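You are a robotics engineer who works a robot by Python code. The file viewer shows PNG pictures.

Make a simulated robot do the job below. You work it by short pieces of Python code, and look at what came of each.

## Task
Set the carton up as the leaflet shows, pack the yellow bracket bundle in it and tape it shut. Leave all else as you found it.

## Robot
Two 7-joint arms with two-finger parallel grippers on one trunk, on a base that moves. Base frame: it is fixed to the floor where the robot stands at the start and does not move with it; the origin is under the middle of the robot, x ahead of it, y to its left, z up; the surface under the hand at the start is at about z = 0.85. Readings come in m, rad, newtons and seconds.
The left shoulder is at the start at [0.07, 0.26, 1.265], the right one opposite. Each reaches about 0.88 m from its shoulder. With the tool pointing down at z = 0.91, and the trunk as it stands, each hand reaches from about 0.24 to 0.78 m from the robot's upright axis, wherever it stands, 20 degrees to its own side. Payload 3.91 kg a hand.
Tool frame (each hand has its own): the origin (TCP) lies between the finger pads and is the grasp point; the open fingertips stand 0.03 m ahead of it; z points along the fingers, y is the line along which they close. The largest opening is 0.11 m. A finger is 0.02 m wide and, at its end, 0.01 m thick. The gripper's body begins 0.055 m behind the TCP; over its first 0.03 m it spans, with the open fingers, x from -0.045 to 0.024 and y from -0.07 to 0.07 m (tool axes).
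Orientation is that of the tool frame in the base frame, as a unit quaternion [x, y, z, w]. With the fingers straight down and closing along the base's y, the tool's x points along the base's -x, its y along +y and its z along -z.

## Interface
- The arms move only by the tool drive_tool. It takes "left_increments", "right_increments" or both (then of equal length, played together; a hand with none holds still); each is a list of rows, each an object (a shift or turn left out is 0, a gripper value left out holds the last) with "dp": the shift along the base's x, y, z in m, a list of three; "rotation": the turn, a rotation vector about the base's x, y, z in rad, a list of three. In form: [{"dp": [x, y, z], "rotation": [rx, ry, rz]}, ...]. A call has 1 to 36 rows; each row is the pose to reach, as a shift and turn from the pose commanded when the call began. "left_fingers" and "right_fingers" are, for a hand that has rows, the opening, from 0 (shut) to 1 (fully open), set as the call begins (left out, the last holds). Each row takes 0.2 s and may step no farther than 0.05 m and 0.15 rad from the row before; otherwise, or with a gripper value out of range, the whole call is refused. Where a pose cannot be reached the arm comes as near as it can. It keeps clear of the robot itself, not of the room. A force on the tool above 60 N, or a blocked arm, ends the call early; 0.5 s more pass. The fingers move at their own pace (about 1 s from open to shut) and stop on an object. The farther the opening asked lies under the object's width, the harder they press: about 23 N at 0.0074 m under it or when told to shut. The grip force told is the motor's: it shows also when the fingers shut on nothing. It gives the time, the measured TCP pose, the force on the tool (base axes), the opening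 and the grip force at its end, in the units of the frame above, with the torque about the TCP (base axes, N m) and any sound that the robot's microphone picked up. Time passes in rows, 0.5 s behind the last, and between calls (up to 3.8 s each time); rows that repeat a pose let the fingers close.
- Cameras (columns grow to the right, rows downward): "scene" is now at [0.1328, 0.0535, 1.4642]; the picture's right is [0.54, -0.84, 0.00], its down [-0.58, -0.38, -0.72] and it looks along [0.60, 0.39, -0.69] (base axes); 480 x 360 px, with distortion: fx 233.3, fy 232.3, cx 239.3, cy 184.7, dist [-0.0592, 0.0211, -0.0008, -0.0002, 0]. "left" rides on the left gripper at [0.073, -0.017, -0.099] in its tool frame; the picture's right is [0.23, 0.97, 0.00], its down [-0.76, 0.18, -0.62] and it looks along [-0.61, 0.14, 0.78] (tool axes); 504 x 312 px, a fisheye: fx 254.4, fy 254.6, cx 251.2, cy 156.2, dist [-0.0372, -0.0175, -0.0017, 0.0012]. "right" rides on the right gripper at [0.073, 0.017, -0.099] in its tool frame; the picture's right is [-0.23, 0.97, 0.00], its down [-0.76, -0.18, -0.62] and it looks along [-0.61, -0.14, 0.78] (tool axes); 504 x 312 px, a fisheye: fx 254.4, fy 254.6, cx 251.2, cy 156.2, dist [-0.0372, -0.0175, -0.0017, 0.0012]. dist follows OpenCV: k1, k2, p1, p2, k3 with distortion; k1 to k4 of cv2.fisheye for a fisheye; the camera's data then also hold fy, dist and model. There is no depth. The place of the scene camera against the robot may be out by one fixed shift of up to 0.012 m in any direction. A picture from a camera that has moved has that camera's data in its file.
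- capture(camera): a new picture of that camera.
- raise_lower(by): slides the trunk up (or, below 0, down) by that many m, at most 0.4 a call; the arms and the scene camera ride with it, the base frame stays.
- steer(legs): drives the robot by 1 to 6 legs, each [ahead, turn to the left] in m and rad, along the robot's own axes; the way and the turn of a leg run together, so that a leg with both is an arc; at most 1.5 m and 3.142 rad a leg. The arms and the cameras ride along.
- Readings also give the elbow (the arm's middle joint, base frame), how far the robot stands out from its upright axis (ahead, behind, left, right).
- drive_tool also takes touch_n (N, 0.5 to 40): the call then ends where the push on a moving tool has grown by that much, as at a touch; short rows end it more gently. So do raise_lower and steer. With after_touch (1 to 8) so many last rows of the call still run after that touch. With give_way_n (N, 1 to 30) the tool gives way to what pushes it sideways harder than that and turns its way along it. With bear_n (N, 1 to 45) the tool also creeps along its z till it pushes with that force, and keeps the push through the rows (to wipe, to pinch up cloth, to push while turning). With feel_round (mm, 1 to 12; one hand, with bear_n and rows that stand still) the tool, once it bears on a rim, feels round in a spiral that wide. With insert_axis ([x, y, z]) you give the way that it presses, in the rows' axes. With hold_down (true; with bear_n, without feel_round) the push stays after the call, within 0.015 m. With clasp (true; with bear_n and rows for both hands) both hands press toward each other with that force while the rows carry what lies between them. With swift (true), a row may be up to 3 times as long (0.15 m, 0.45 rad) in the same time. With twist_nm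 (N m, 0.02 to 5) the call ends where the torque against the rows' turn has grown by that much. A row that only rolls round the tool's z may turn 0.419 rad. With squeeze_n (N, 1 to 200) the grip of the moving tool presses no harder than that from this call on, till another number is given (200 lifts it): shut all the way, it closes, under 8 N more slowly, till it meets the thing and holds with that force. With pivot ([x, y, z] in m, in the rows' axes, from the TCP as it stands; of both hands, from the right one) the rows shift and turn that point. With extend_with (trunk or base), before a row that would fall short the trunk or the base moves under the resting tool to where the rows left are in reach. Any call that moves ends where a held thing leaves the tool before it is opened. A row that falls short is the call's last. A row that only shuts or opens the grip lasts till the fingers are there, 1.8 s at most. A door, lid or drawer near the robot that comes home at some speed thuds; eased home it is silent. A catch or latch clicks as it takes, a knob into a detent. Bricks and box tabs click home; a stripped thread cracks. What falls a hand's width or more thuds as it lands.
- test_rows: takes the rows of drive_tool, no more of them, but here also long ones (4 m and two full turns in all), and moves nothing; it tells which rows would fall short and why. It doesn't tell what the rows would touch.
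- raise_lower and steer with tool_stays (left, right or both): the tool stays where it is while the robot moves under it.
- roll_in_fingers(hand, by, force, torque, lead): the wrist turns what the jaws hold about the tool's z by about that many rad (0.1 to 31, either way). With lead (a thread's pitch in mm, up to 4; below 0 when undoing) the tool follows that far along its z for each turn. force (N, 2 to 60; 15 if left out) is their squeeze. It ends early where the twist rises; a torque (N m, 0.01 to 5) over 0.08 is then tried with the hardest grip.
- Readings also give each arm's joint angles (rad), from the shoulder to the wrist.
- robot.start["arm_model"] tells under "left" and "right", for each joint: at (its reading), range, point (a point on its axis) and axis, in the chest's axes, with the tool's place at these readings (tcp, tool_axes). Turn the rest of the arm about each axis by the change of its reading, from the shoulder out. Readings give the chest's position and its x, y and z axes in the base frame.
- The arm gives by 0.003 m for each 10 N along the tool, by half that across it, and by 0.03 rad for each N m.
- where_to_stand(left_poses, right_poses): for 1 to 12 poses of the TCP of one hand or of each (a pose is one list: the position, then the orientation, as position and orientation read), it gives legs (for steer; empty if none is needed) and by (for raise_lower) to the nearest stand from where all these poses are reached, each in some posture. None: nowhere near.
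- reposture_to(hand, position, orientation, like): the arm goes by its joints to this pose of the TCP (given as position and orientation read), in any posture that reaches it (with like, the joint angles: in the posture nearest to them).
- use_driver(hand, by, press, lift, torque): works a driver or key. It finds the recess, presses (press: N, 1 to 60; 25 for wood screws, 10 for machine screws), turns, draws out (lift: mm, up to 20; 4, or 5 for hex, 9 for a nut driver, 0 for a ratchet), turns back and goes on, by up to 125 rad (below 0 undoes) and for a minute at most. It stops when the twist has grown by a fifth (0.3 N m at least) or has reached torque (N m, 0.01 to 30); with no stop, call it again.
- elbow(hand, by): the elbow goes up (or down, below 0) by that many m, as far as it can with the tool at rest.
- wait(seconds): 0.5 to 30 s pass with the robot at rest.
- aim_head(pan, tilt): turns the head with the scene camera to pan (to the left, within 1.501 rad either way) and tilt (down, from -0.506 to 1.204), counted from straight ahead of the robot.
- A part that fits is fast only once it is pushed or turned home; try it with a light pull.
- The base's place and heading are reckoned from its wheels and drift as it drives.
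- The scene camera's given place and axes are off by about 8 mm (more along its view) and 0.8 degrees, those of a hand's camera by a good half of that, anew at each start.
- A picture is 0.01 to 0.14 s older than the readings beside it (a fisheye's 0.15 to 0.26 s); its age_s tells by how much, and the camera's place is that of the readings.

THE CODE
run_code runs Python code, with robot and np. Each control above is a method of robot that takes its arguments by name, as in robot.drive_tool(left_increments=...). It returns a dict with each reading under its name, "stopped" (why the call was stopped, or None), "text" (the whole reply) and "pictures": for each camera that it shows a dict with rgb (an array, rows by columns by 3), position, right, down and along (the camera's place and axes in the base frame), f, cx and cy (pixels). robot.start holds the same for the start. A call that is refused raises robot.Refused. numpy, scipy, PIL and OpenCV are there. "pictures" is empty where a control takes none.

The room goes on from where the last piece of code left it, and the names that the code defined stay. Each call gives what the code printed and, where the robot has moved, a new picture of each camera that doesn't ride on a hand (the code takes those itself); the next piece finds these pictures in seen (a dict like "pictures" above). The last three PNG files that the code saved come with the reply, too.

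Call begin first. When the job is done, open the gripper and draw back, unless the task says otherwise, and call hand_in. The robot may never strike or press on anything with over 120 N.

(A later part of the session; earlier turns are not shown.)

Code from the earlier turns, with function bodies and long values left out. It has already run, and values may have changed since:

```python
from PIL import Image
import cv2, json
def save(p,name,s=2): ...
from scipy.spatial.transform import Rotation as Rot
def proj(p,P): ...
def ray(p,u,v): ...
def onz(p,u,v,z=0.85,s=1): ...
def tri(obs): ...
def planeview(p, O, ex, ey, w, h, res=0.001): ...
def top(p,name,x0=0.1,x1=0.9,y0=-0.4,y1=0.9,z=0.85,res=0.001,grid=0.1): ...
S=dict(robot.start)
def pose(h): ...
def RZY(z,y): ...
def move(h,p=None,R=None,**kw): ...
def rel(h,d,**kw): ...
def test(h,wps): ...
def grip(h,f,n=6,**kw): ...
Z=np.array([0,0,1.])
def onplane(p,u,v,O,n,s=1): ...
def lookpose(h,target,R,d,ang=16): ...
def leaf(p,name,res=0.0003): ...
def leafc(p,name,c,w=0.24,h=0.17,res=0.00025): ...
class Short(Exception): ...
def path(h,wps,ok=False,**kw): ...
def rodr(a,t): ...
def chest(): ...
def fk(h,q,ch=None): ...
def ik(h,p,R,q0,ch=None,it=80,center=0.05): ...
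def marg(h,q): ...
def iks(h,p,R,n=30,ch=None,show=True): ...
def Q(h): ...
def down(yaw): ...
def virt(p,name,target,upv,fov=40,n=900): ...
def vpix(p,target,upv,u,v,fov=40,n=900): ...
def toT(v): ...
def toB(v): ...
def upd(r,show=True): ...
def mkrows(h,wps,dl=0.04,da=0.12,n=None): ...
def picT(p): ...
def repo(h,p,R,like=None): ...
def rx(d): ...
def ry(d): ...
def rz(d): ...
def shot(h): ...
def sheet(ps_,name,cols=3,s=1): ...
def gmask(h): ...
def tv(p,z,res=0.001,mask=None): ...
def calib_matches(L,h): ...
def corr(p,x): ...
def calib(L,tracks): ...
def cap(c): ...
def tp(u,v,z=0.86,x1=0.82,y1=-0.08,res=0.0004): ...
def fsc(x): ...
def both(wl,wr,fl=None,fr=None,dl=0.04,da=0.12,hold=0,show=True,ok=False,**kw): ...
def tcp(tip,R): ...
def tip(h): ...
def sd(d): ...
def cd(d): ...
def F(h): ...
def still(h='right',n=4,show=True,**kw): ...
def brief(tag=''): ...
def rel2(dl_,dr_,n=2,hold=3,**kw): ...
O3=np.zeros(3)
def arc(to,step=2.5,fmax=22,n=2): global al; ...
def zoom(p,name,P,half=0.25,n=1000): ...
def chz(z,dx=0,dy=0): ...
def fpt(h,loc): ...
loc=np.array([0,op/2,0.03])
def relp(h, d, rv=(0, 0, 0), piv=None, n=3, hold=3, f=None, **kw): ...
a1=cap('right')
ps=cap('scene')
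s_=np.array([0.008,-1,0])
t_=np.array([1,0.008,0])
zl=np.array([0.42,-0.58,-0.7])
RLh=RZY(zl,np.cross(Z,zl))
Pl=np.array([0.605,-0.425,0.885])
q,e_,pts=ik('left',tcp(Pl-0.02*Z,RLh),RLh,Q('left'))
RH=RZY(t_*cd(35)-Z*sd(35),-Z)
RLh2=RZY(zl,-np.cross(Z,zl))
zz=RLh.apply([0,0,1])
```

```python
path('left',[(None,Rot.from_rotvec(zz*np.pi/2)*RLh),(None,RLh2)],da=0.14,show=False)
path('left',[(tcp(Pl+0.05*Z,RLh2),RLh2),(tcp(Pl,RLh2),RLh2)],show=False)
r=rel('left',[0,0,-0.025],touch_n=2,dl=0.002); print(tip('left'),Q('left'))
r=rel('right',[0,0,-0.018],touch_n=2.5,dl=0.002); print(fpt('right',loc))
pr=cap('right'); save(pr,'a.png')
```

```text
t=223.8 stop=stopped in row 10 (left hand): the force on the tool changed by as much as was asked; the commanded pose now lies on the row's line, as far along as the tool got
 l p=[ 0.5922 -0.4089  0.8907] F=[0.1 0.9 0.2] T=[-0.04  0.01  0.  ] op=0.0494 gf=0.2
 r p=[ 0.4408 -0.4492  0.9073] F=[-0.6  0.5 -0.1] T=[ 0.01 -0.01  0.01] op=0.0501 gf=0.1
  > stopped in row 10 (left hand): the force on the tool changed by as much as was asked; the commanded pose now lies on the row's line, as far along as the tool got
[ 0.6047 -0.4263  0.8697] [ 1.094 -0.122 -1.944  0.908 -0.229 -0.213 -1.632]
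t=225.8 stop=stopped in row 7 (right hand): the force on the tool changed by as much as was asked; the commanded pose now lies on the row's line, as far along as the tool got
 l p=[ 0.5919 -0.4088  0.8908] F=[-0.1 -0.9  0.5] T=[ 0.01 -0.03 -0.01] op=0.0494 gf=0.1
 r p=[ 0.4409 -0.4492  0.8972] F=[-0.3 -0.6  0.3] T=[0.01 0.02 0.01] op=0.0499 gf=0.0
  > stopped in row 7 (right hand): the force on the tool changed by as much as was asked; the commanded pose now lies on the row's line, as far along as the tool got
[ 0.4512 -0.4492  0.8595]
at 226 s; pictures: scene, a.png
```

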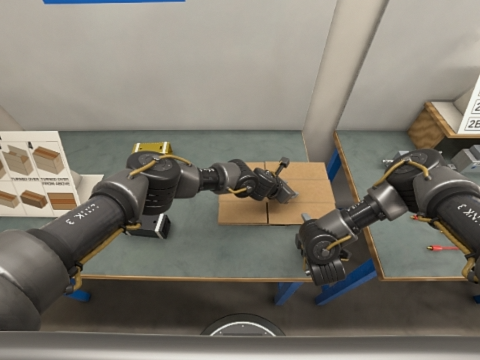

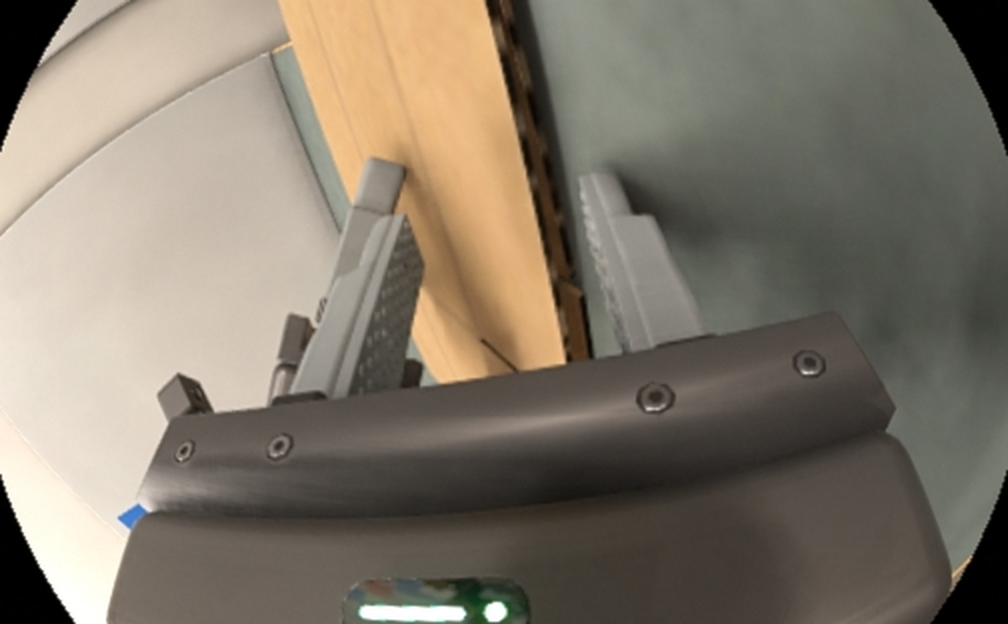

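```python
ims=[]
rel2(O3,0.019*t_,n=6); brief(); ims.append(cap('right'))
rel2(O3,0.002*t_+0.005*Z,n=3); brief()
rel2(O3,0.002*t_+0.007*Z,n=3); brief(); ims.append(cap('right'))
rel2([0,0,-0.003],0.002*t_+0.006*Z,n=3); brief()
rel2([0,0,-0.003],0.005*t_+0.014*Z,n=3); brief(); ims.append(cap('right'))
relp('right',0.002*t_+0.004*Z,np.radians(8)*s_,fpt('right',loc),n=4); brief(); ims.append(cap('right'))
print(fpt('right',loc),Q('right'))
sheet(ims,'a.png',2,1.5)
```

```text
L [ 0.6047 -0.4261  0.8698] [-1.1 -0.4  0.3] R [ 0.4839 -0.4488  0.8791] [-0.4 -1.2 -0.3] d=0.1233
 L [ 0.6046 -0.4263  0.8701] [-0.2 -0.   1.7] R [ 0.4864 -0.4492  0.8837] [-0.7 -0.1 -1.2] d=0.1212
 L [ 0.6047 -0.4251  0.871 ] [-0.1 -0.3  3.1] R [ 0.4884 -0.4479  0.8902] [-1.2  0.8 -1.4] d=0.1200
 L [ 0.6049 -0.4251  0.8707] [ 0.1 -0.5  6.9] R [ 0.4889 -0.4497  0.8969] [-1.5  0.1 -2.3] d=0.1215
 L [ 0.6047 -0.4253  0.8699] [ 0.5  0.1 11.5] R [ 0.4929 -0.4477  0.9099] [-2.4 -0.2 -5. ] d=0.1209
 L [ 0.6045 -0.4252  0.8697] [-0.1  0.5 12.2] R [ 0.4922 -0.4489  0.9162] [-2.2 -0.  -4.6] d=0.1238
[ 0.481  -0.4491  0.8939] [ 1.134  0.332 -2.225  1.918 -1.178 -1.751  1.798]
at 234 s; pictures: scene, a.png
```

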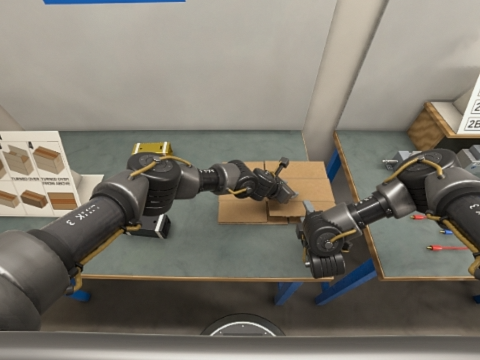

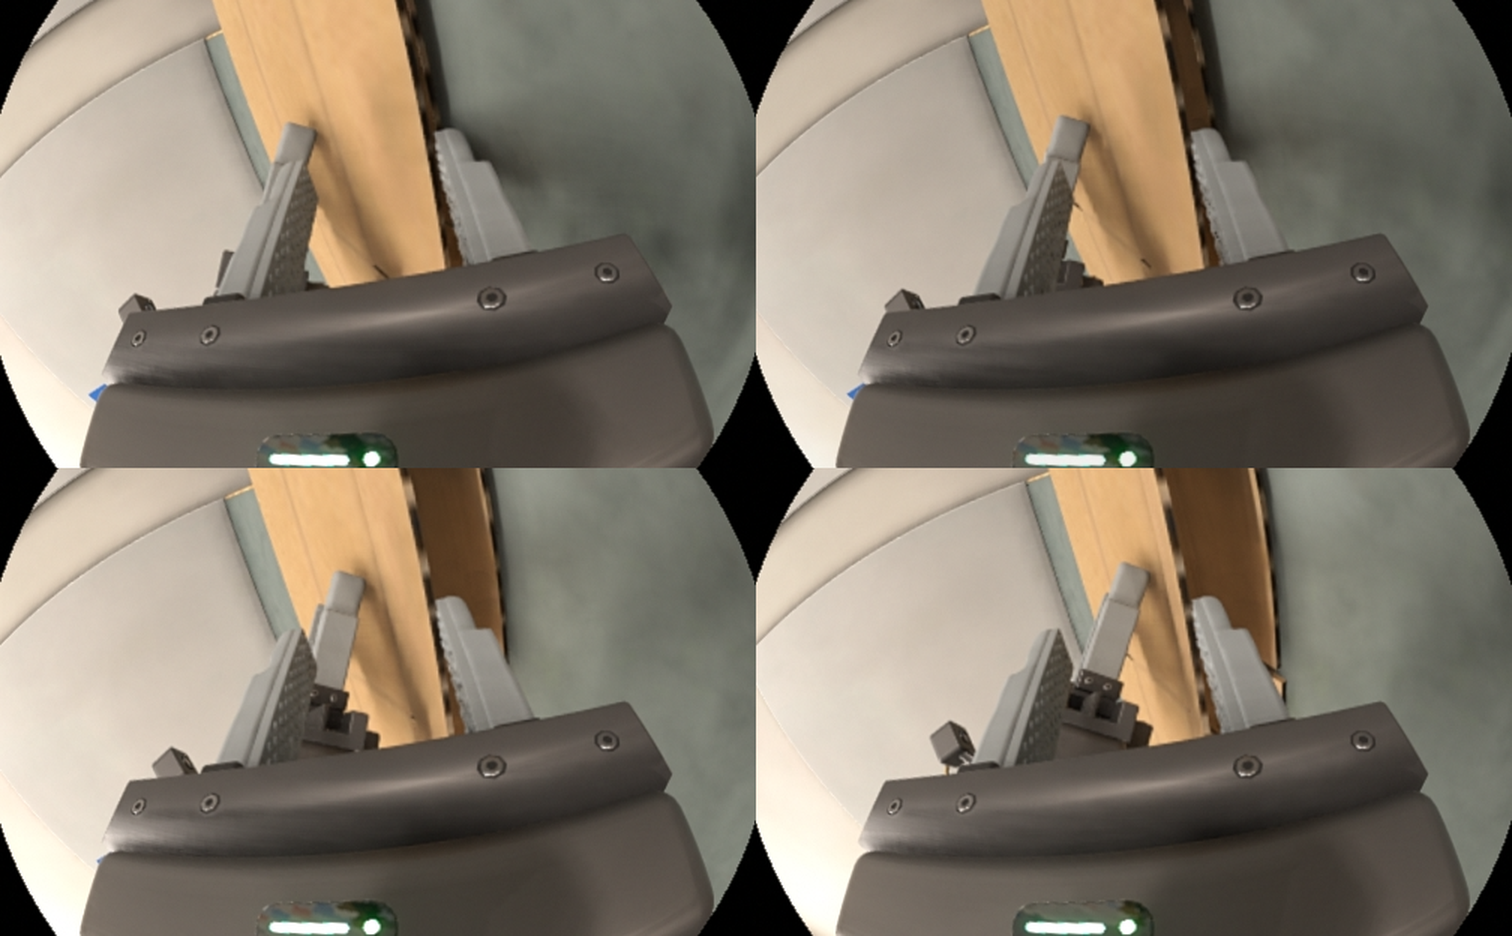

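```python
zt=pose('right')[1].apply([0,0,1]); print(zt)
for i in range(3):
    rel2(O3,0.013*zt,n=3); brief()
a1=cap('right'); print(fpt('right',loc))
save(a1,'a.png')
ps=cap('scene'); zoom(ps,'b.png',[0.55,-0.39,0.88])
```

```text
[ 0.8928 -0.0001 -0.4505]
 L [ 0.6046 -0.4251  0.8696] [-0.2 -0.1 11. ] R [ 0.5032 -0.4485  0.911 ] [-3.9 -0.4 -3.5] d=0.1121
 L [ 0.6046 -0.425   0.8696] [ 0.4  0.6 11.5] R [ 0.514  -0.4501  0.9062] [-3.2 -1.3 -2.1] d=0.1009
 L [ 0.6045 -0.4251  0.8695] [-0.2  0.4 11. ] R [ 0.5277 -0.4481  0.9002] [-3.1 -0.5 -2.1] d=0.0858
[ 0.5164 -0.4483  0.8779]
at 238 s; pictures: scene, a.png, b.png
```

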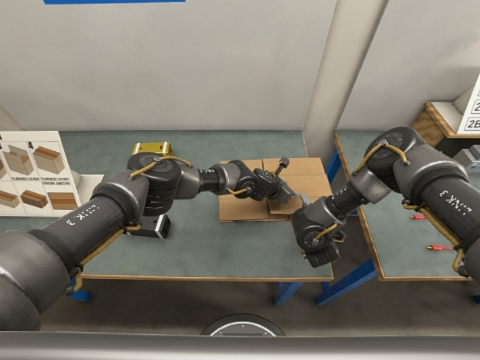

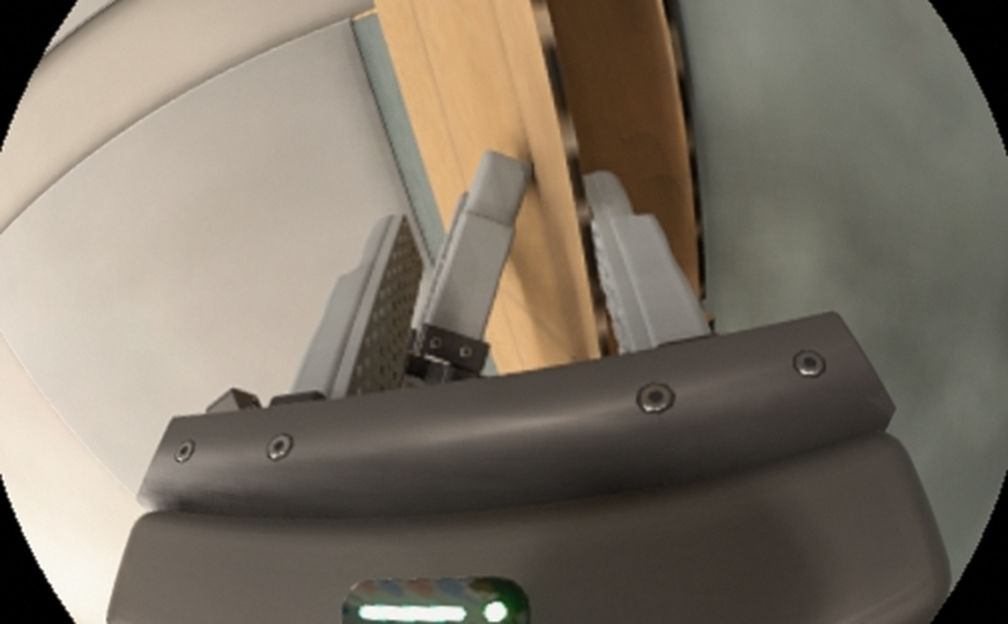

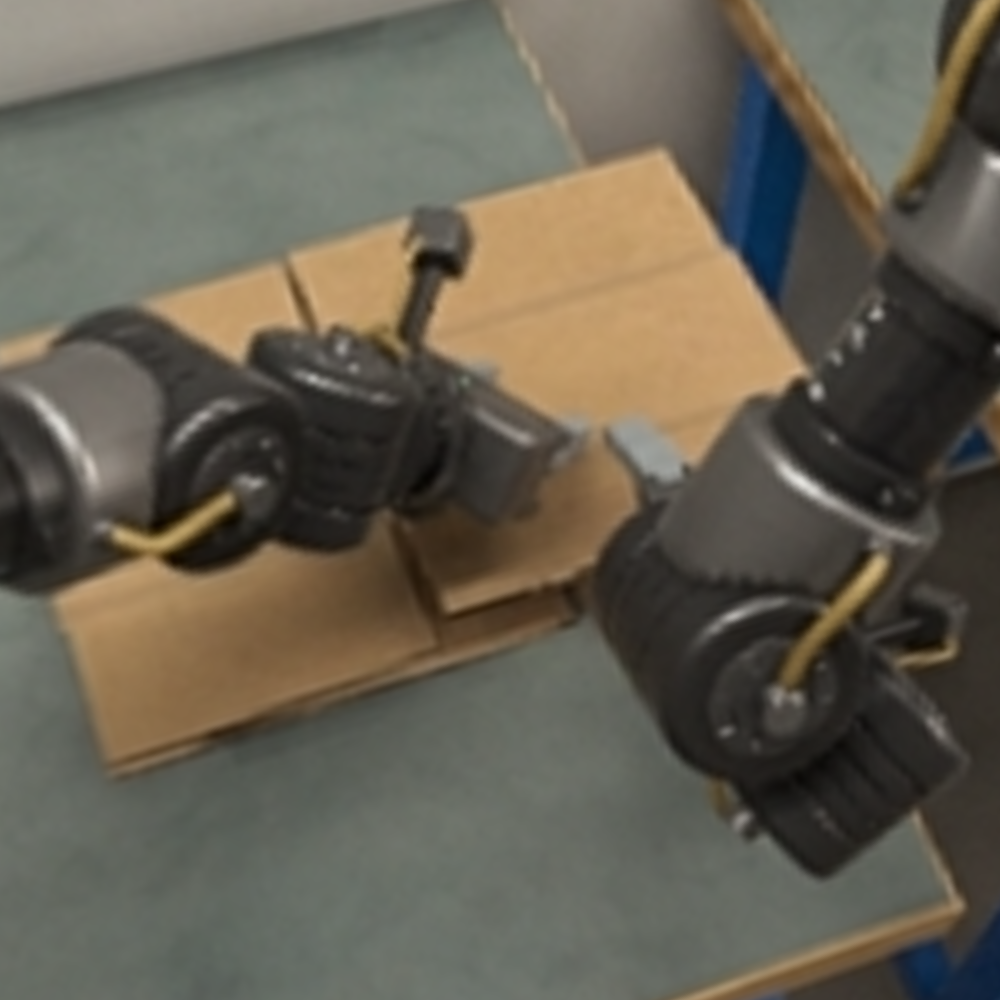

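```python
yv=pose('right')[1].apply([0,1,0]); cur=0.05
for o in (0.038,0.026,0.014,0.007):
    relp('right',yv*(cur-o)/2,f=o/0.11,n=1,hold=3); cur=o; brief('%.4f'%S['right_opening'])
relp('right',yv*0.002,f=0,n=1,hold=5); brief('%.4f %.1f'%(S['right_opening'],S['right_gripper_force']))
save(cap('right'),'a.png'); save(cap('left'),'b.png')
```

```text
0.0382 L [ 0.6047 -0.4249  0.8695] [ 0.5 -0.9  9.5] R [ 0.5243 -0.4478  0.8954] [-3.4 -0.8 -1.1] d=0.0876
0.0268 L [ 0.6047 -0.425   0.8695] [ 0.7  0.4 11.1] R [ 0.523  -0.449   0.8896] [-2.1  0.4 -2.5] d=0.0875
0.0143 L [ 0.6048 -0.425   0.8695] [-0.1  0.4 11.6] R [ 0.5194 -0.4475  0.8816] [-2.2  0.1 -2.2] d=0.0891
0.0074 L [ 0.6049 -0.4252  0.8694] [ 0.1 -0.8 11.1] R [ 0.5184 -0.448   0.8792] [-1.8  0.4 -2. ] d=0.0900
0.0045 23.5 L [ 0.6058 -0.4249  0.869 ] [ 0.  -0.7  9.9] R [ 0.5188 -0.448   0.8799] [-0.2 -1.   4.2] d=0.0907
at 243 s; pictures: scene, a.png, b.png
```

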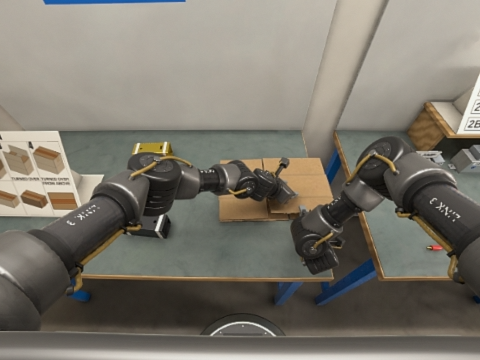

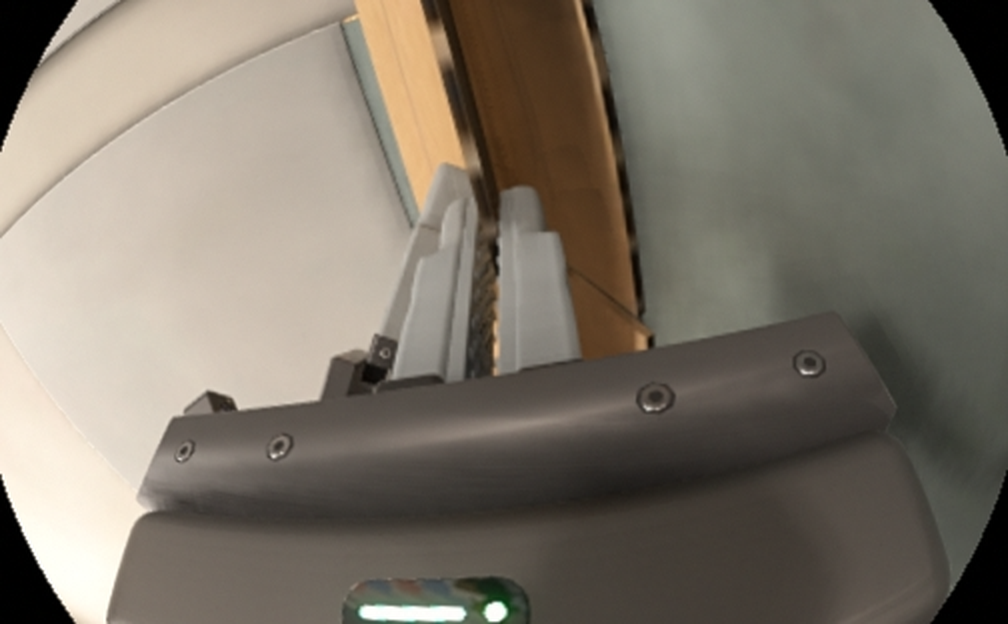

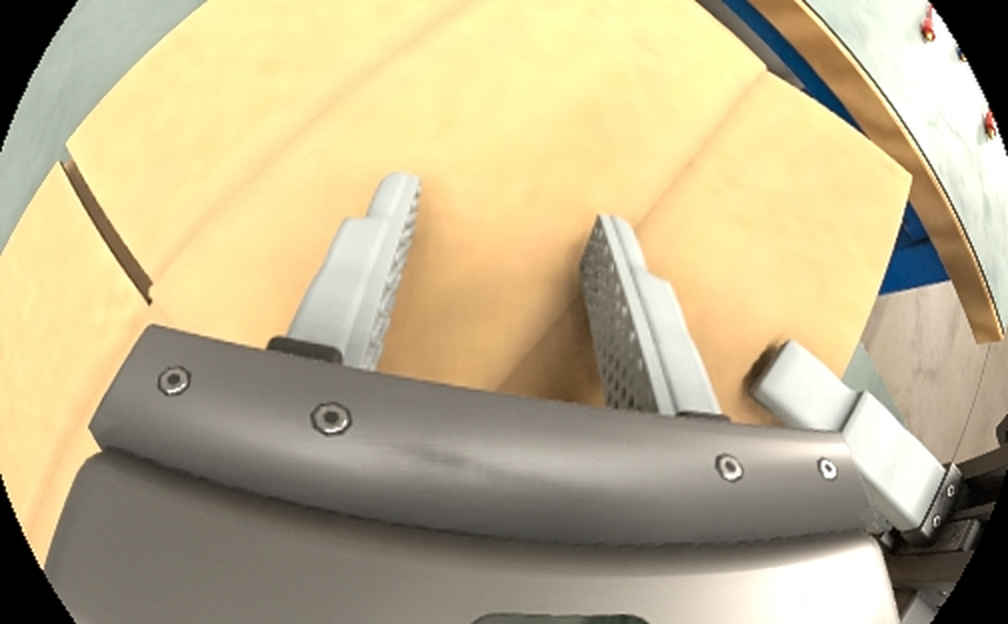

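```python
rel2([0,0,0.012],O3,n=3); brief()
path('left',[(tcp([0.56,-0.33,0.96],RLh2),None),(tcp([0.5,-0.22,0.98],RLh2),None)],show=False); brief()
ps=cap('scene'); top(ps,'b.png',0.35,0.82,-0.7,-0.08,z=0.855,res=0.0005,grid=0.05)
def zdir(yaw,el): return np.array([cd(el)*cd(yaw),cd(el)*sd(yaw),-sd(el)])
zl=zdir(-35,36); RLp=RZY(zl,-np.cross(Z,zl)); print(RLp.as_matrix()[:,0])
Pl=np.array([0.497,-0.372,0.862])
test('left',[(tcp(Pl-0.06*zl,RLp),RLp),(tcp(Pl,RLp),RLp)])
q,e_,pts=ik('left',tcp(Pl,RLp),RLp,Q('left')); print(q,e_,pts[3],pts[4])
```

```text
L [ 0.6053 -0.4244  0.8775] [-0.4  0.1 -0.2] R [ 0.5191 -0.4478  0.8798] [-2.5 -1.3  6.1] d=0.0893
 L [ 0.499  -0.221   0.9786] [-0.3 -0.7 -0.1] R [ 0.5197 -0.4485  0.8805] [-1.8 -0.2  5.1] d=0.2486
[ 0.4815 -0.3371  0.809 ]
every row is in reach
[ 0.7397  0.1248 -1.7914  1.4641  0.3264 -0.8467 -2.0831] 9.061895007040983e-05 [0.3108 0.0181 1.0931] [ 0.3326 -0.195   0.9985]
at 247 s; pictures: scene, b.png
```

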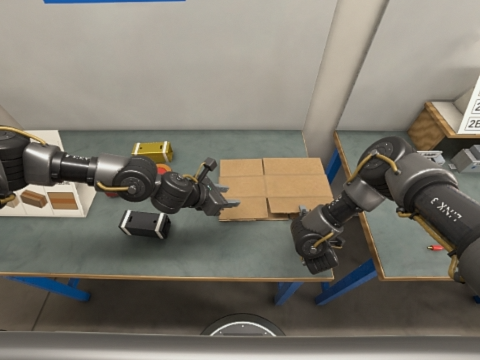

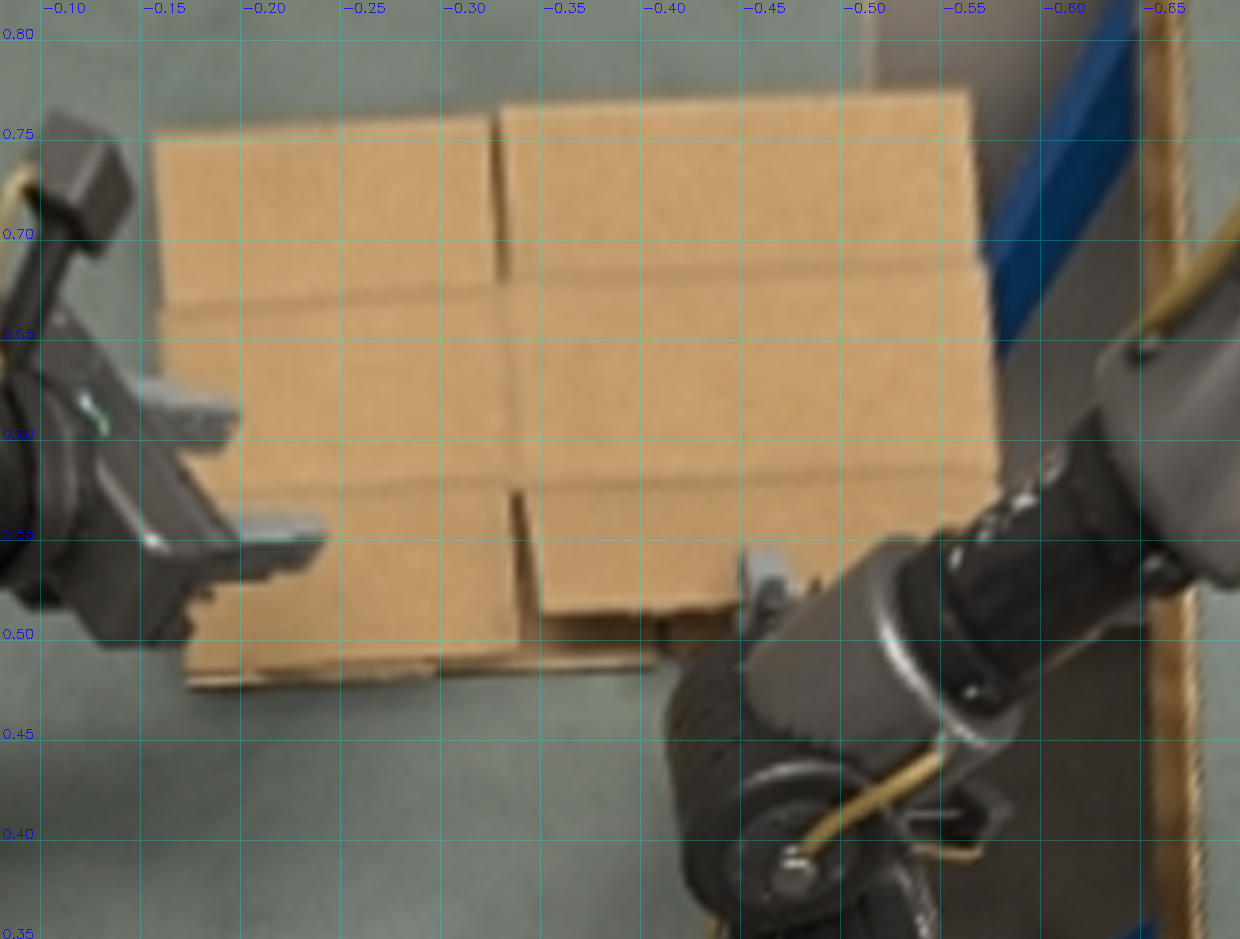

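```python
s_=np.array([0.04,-1,0]); s_/=np.linalg.norm(s_); t_=np.cross(Z,s_); A=np.array([0.613,-0.166,0.85])
rel2(O3,[0,0,0.006]); brief()
Pl=np.array([0.507,-0.378,0.866])
hl=np.array([cd(-35),sd(-35),0])
path('left',[(tcp(Pl-0.05*hl+0.05*Z,RLp),RLp),(tcp(Pl-0.05*hl+0.008*Z,RLp),RLp)],f=0,hold=2)
a1=cap('left')
move('left',tcp(Pl,RLp),RLp,dl=0.006,touch_n=3); a2=cap('left')
sheet([a1,a2],'a.png',2,1.5); brief()
```

```text
L [ 0.5005 -0.2209  0.9782] [ 0.1  0.4 -0.4] R [ 0.5179 -0.4486  0.8864] [2.1 0.4 3.4] d=0.2462
t=250.3 stop=None
 l p=[ 0.4456 -0.3357  0.8919] F=[-0.4 -0.2  0.5] T=[ 0.    0.01 -0.02] op=0.0000 gf=18.3
 r p=[ 0.4909 -0.45    0.8987] F=[-1.  -0.6  3.7] T=[ 0.09 -0.56  0.03] op=0.0030 gf=23.1
t=253.2 stop=stopped in row 9 (left hand): the force on the tool changed by as much as was asked; the commanded pose now lies on the row's line, as far along as the tool got
 l p=[ 0.4835 -0.3622  0.8827] F=[-0.5  0.7  0. ] T=[ 0.01  0.02 -0.01] op=0.0000 gf=18.2
 r p=[ 0.4914 -0.4489  0.899 ] F=[ 0.2 -0.6  1.8] T=[ 0.06 -0.36 -0.09] op=0.0029 gf=22.8
  > stopped in row 9 (left hand): the force on the tool changed by as much as was asked; the commanded pose now lies on the row's line, as far along as the tool got
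 L [ 0.5035 -0.376   0.8651] [-0.5  0.7  0. ] R [ 0.5185 -0.4489  0.8861] [ 0.2 -0.6  1.8] d=0.0774
at 253 s; pictures: scene, a.png
```

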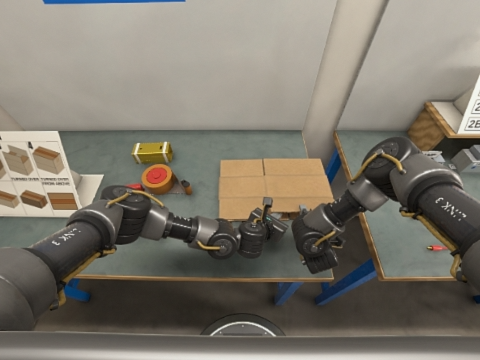

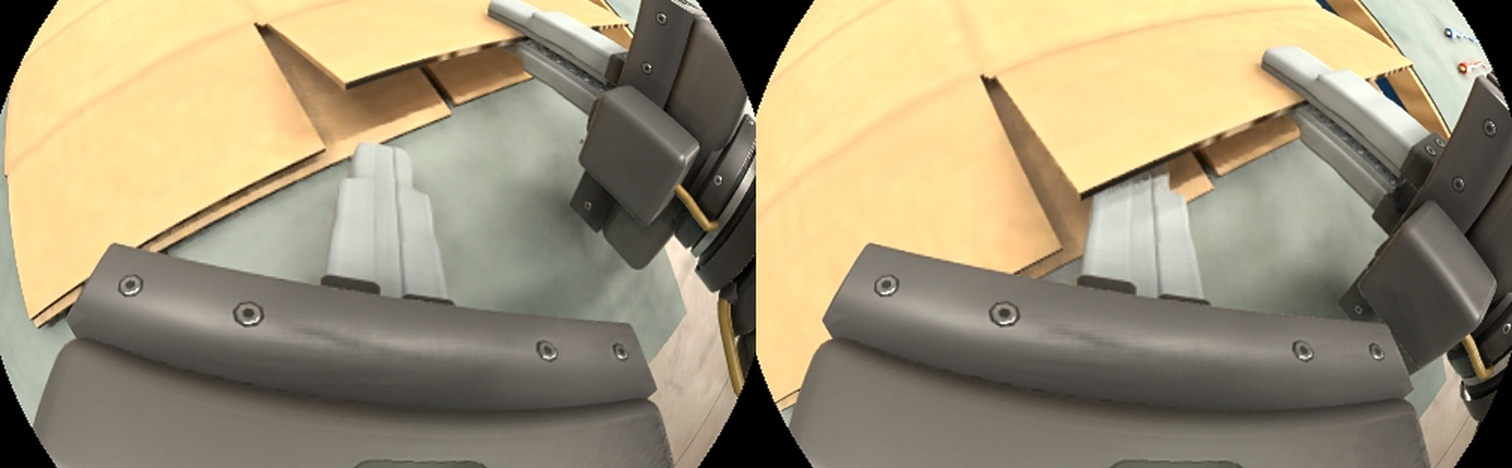

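```python
for i in range(8):
    rel2([0,0,-0.002],O3,n=1); brief()
    if F('left')[2]>9: break
al=4
def T(h): return np.round(S[h+'_ft_torque'],2)
def arc(to,step=4,n=2,fmax=18):
    global al
    while abs(al-to)>1e-6:
        a2=al+np.clip(to-al,-step,step)
        d=0.166*((cd(a2)-cd(al))*s_+(sd(a2)-sd(al))*Z)
        rel2(O3,d,n=n); al=a2; brief('%.0f %s'%(al,T('right')))
        if np.linalg.norm(F('right'))>fmax: break
arc(16)
save(cap('left'),'a.png')
```

```text
L [ 0.5052 -0.3745  0.8631] [-0.5 -0.3  0.2] R [ 0.5185 -0.449   0.886 ] [ 0.3 -1.   2.3] d=0.0790
 L [ 0.5053 -0.3753  0.8641] [-0.5 -0.3  0.2] R [ 0.5185 -0.449   0.8859] [-0.1  0.2  1.3] d=0.0779
 L [ 0.5039 -0.3768  0.8623] [-0.   0.2  2.1] R [ 0.5185 -0.449   0.886 ] [-0.1  0.   2.3] d=0.0773
 L [ 0.504  -0.3771  0.8619] [0.5 0.6 6.5] R [ 0.5184 -0.4488  0.886 ] [1.  1.6 2.1] d=0.0770
 L [ 0.5048 -0.3758  0.8613] [ 0.6 -0.1 11.2] R [ 0.5184 -0.4485  0.886 ] [2.2 2.2 1.2] d=0.0780
8 [-0.3  -0.27 -0.08] L [ 0.5051 -0.3759  0.8611] [ 0.1 -0.9 11.6] R [ 0.5195 -0.4476  0.8964] [ 3.1  2.7 -1. ] d=0.0812
12 [-0.38 -0.21 -0.06] L [ 0.5051 -0.376   0.8611] [-0.   0.4  9.5] R [ 0.519  -0.4475  0.9087] [ 1.9  1.  -1.3] d=0.0870
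16 [-0.24 -0.21  0.  ] L [ 0.505  -0.3764  0.8611] [-1.1  0.  11.1] R [ 0.5189 -0.4463  0.9195] [ 1.9 -3.9 -0.2] d=0.0922
at 261 s; pictures: scene, a.png
```

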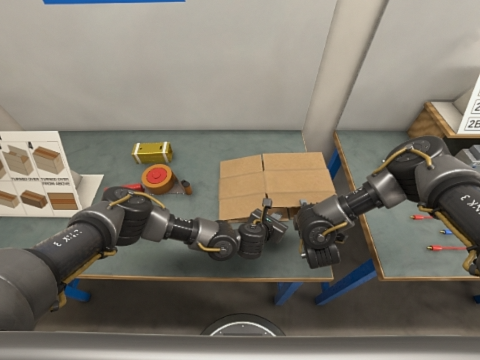

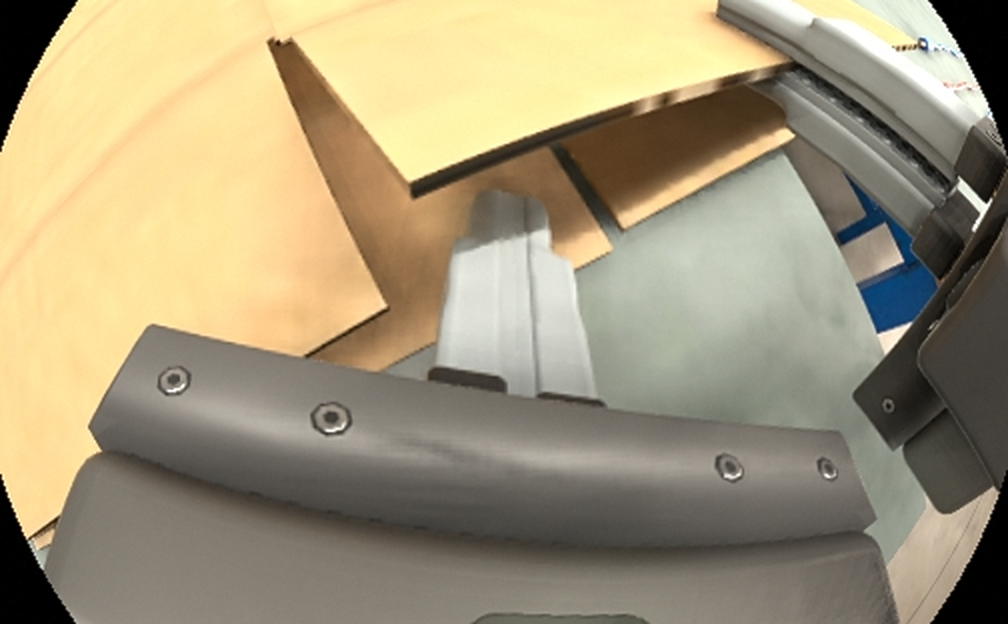

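```python
arc(36)
save(cap('left'),'a.png'); save(cap('right'),'c.png')
ps=cap('scene'); zoom(ps,'b.png',[0.55,-0.36,0.9])
print(Q('right'))
```

```text
20 [-0.38 -0.21 -0.19] L [ 0.5041 -0.3769  0.8615] [-0.7  1.1 10.4] R [ 0.5193 -0.441   0.93  ] [ 0.2 -2.7  0.6] d=0.0949
24 [-0.44 -0.22 -0.07] L [ 0.5039 -0.377   0.8615] [-0.1  0.2  9.8] R [ 0.519  -0.437   0.9412] [ 0.6 -3.4 -0.2] d=0.1009
28 [-0.43 -0.26 -0.02] L [ 0.5041 -0.3769  0.8615] [-0.5 -0.1  8.6] R [ 0.519  -0.4325  0.9507] [ 0.7 -2.7 -0.3] d=0.1061
32 [-0.5  -0.27 -0.35] L [ 0.5039 -0.3767  0.8615] [-0.4 -0.1 10.1] R [ 0.5188 -0.427   0.9607] [ 1.1 -4.2 -0.1] d=0.1122
36 [-0.41  0.01 -0.3 ] L [ 0.5046 -0.3753  0.8619] [-3.2  2.9 13.9] R [ 0.519  -0.4212  0.969 ] [ 3.4 -6.3 -4.9] d=0.1174
[ 1.122  0.412 -1.955  2.005 -1.11  -1.724  1.461]
at 266 s; pictures: scene, a.png, c.png, b.png
```

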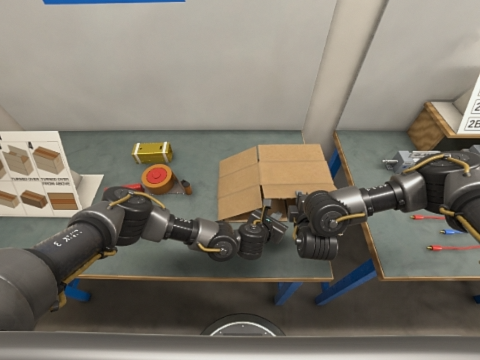

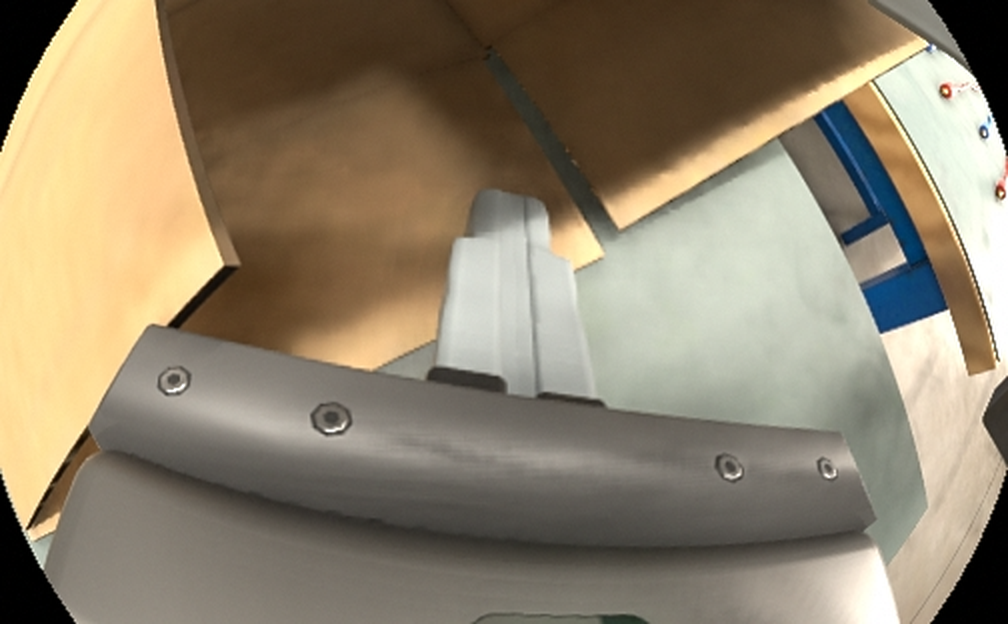

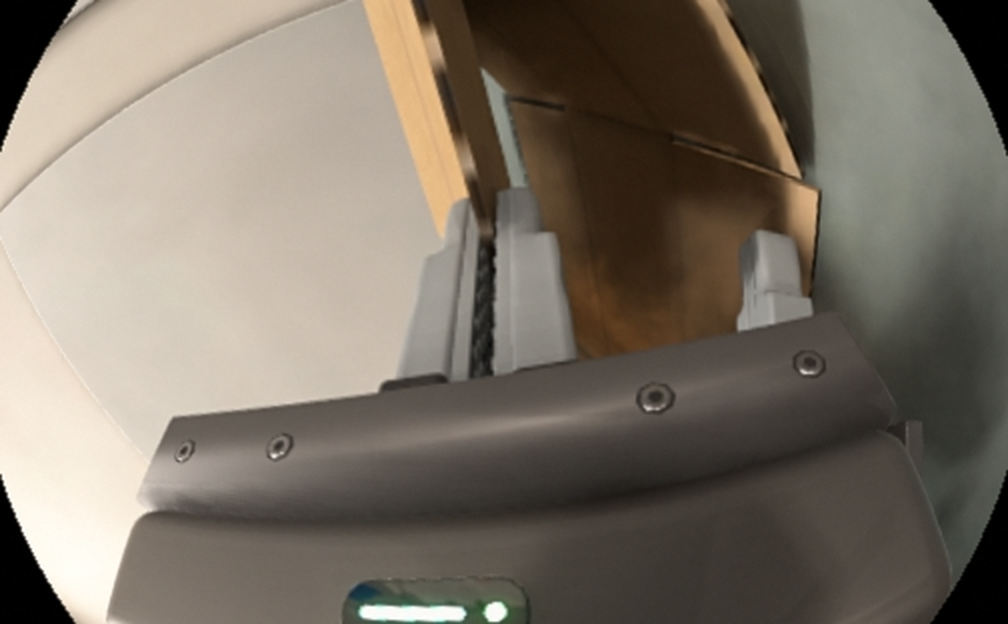

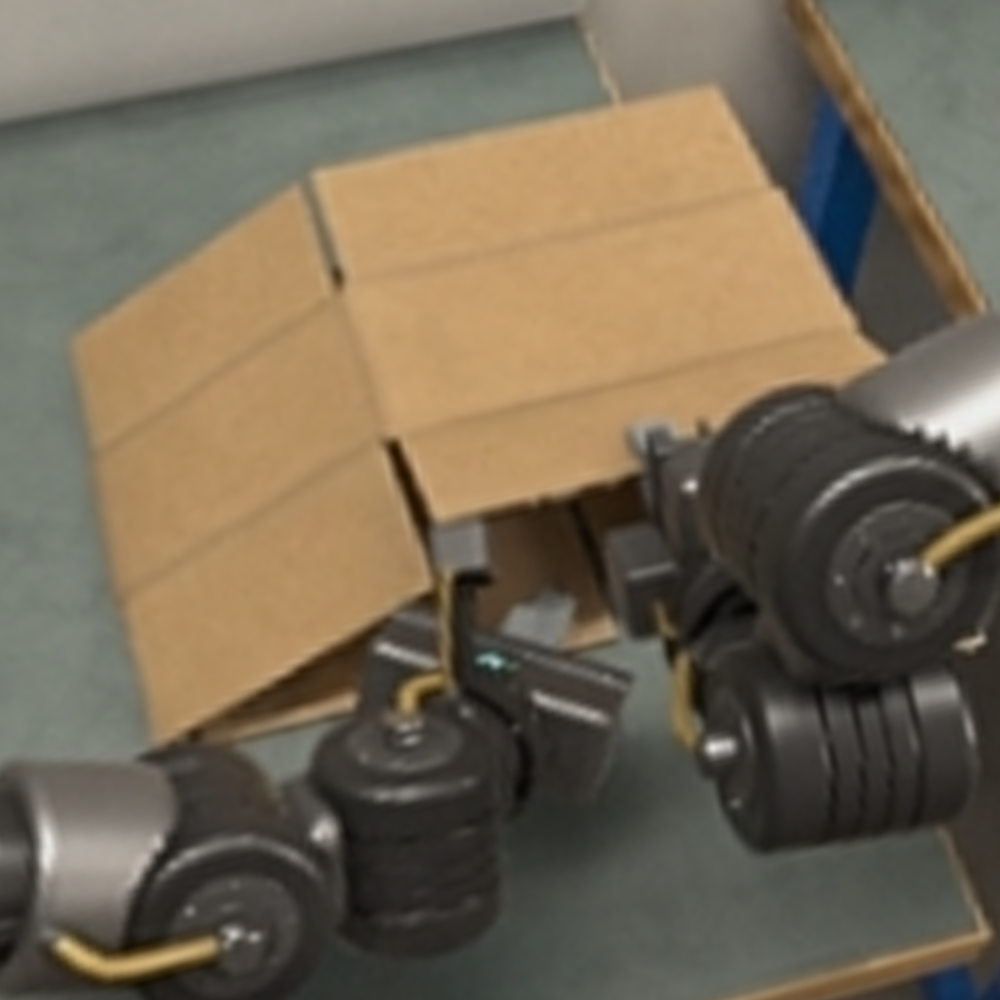

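```python
arc(32)
rel2([0,0,0.006],O3); brief()
rel2(-0.05*hl+0.003*Z,O3,n=4); brief()
rel2([-0.02,0.08,0.01],O3,n=4); brief(T('right'))
pl=cap('left'); save(pl,'a.png')
ps=cap('scene'); zoom(ps,'b.png',[0.55,-0.36,0.9])
```

```text
32 [-0.33 -0.15 -0.31] L [ 0.5034 -0.3769  0.8621] [-1.2  0.1 11.9] R [ 0.5183 -0.4245  0.9608] [ 1.2  0.7 -1.2] d=0.1106
 L [ 0.5027 -0.3751  0.8628] [-0.4  0.3  1.1] R [ 0.5194 -0.4244  0.9612] [ 0.2  0.1 -2.1] d=0.1113
 L [ 0.4619 -0.3468  0.8668] [-0.2 -0.1 -0.7] R [ 0.519  -0.4245  0.96  ] [ 0.4 -1.1 -1.8] d=0.1341
[-0.05  0.02 -0.02] L [ 0.4429 -0.2664  0.8772] [ 0.5 -0.3  0.7] R [ 0.5189 -0.424   0.9601] [-0.2  0.6 -1. ] d=0.1936
at 272 s; pictures: scene, a.png, b.png
```

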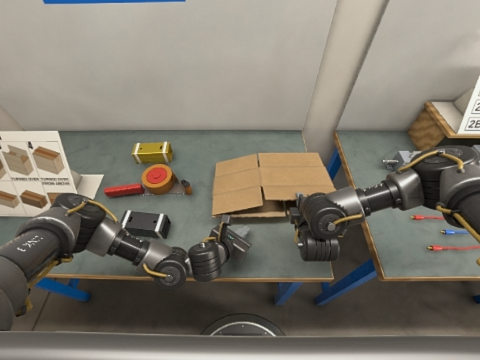

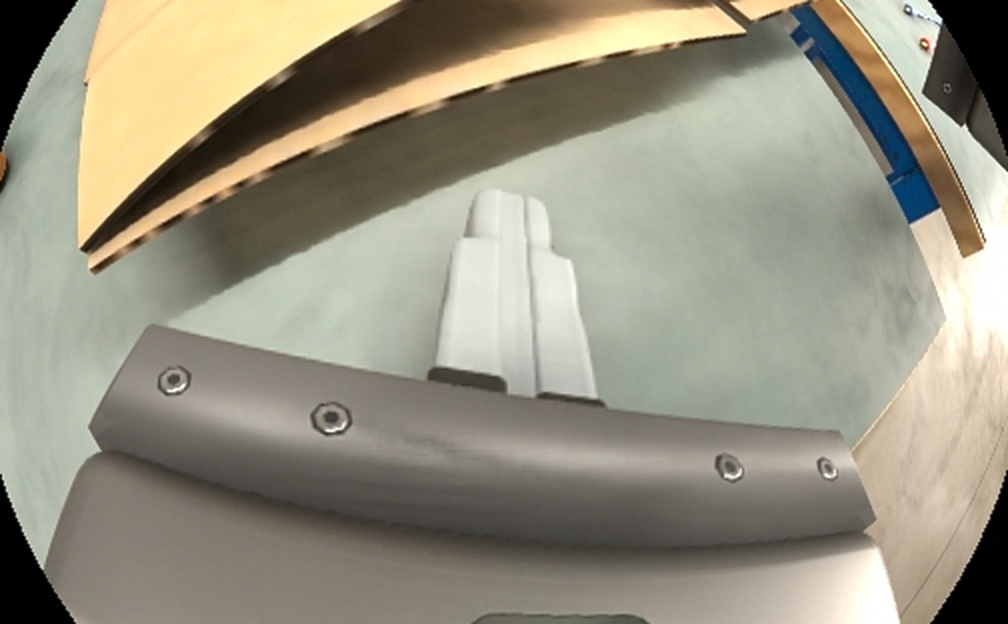

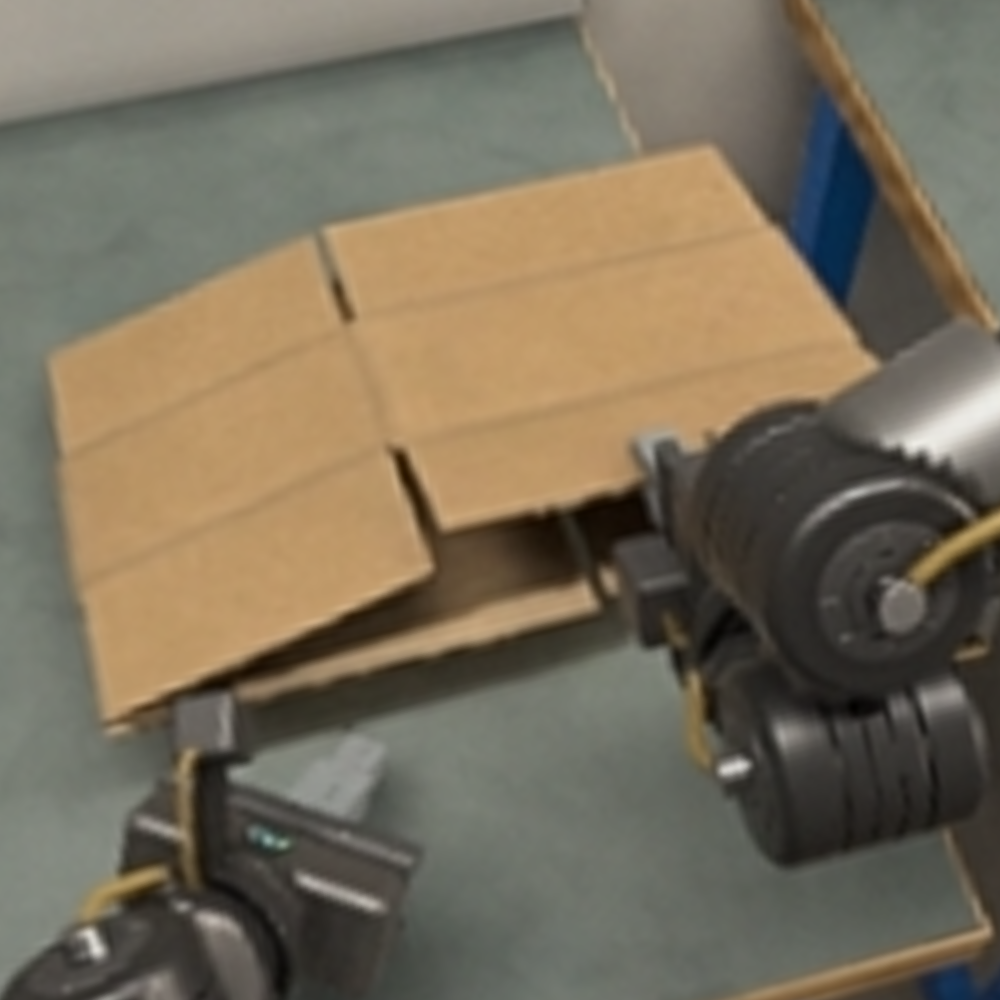

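```python
LL,WW,HL,HS,FL=0.243,0.166,0.052,0.047,0.085
def carton(p,R,al,fa):
    # frame: x=s (along wall AD), y=t (tube axis), z=n; p = middle of hinge A. fa: flap angles (deg, + inward) for walls AD,DC,CB,BA at t- end, then at t+ end
    Rm=R.as_matrix(); s,t,n=Rm.T; w=s*cd(al)+n*sd(al)
    c=[p,p+LL*s,p+LL*s+WW*w,p+WW*w]; out={}; 
    for i,nm in enumerate(['AD','DC','CB','BA']):
        a,b=c[i],c[(i+1)%4]; e=(b-a)/np.linalg.norm(b-a); inn=np.cross(e,t); hh=HL if i%2==0 else HS
        out[nm]=np.array([a-hh*t,b-hh*t,b+hh*t,a+hh*t])
        for k,sg in enumerate((-1,1)):
            an=fa[i+4*k]; d=FL*(sg*t*cd(an)+inn*sd(an)); a2=a+0.0025*e+sg*hh*t; b2=b-0.0025*e+sg*hh*t
            out[nm+'-+'[k]]=np.array([a2,b2,b2+d,a2+d])
    return out
def drawl(im,p,pts,col,s,closed=True):
    pts=np.array(pts); n=len(pts)
    for i in range(n if closed else n-1):
        uv=proj(p,np.linspace(pts[i],pts[(i+1)%n],12))
        for a,b in zip(uv[:-1],uv[1:]):
            if a[0]>-500 and b[0]>-500: cv2.line(im,tuple(np.round((a+.5)*s-.5).astype(int)),tuple(np.round((b+.5)*s-.5).astype(int)),col,1,cv2.LINE_AA)
def over(p,name,polys,s=3,crop=None):
    im=cv2.resize(np.asarray(p['rgb']).astype(np.uint8),None,fx=s,fy=s,interpolation=cv2.INTER_CUBIC)
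    for k,v in (polys.items() if isinstance(polys,dict) else enumerate(polys)): drawl(im,p,v,(0,0,255) if isinstance(k,str) and len(k)==3 else (255,0,0),s)
    if crop: im=im[crop[1]*s:crop[3]*s,crop[0]*s:crop[2]*s]
    if name: Image.fromarray(im).save(name)
    return im
def frame(s,t): 
    s=np.array(s,float); s/=np.linalg.norm(s); t=np.array(t,float); t-=s*(t@s); t/=np.linalg.norm(t); return Rot.from_matrix(np.stack([s,t,np.cross(s,t)],1))
rel2([0,0.03,0.04],0.03*s_,n=4); brief()
arc(20)
move('left',[0.46,-0.1,1.0],show=False)
ps=cap('scene')
over(ps,'a.png',carton(A+0.03*s_+0.002*Z,frame(s_,t_),20,[0,0,-27,0,0,0,0,0]),5,(190,120,400,280))
```

```text
L [ 0.4423 -0.2375  0.9168] [ 0.2  0.8 -0.6] R [ 0.5194 -0.4557  0.9626] [-0.4  0.5 -0.4] d=0.2359
28 [-0.01 -0.09  0.07] L [ 0.4422 -0.2376  0.9168] [-0.4 -0.2 -1.1] R [ 0.5189 -0.4589  0.9515] [-0.2  0.5  0.2] d=0.2368
24 [-0.02 -0.06 -0.01] L [ 0.4423 -0.2375  0.9168] [ 0.2 -0.2 -0.9] R [ 0.5192 -0.4647  0.9409] [-0.5  0.   0.4] d=0.2411
20 [-0.01 -0.12  0.09] L [ 0.4423 -0.2375  0.9168] [ 0.1 -0.1  0. ] R [ 0.5201 -0.471   0.9301] [0.2 0.5 0.8] d=0.2465
at 279 s; pictures: scene, a.png
```

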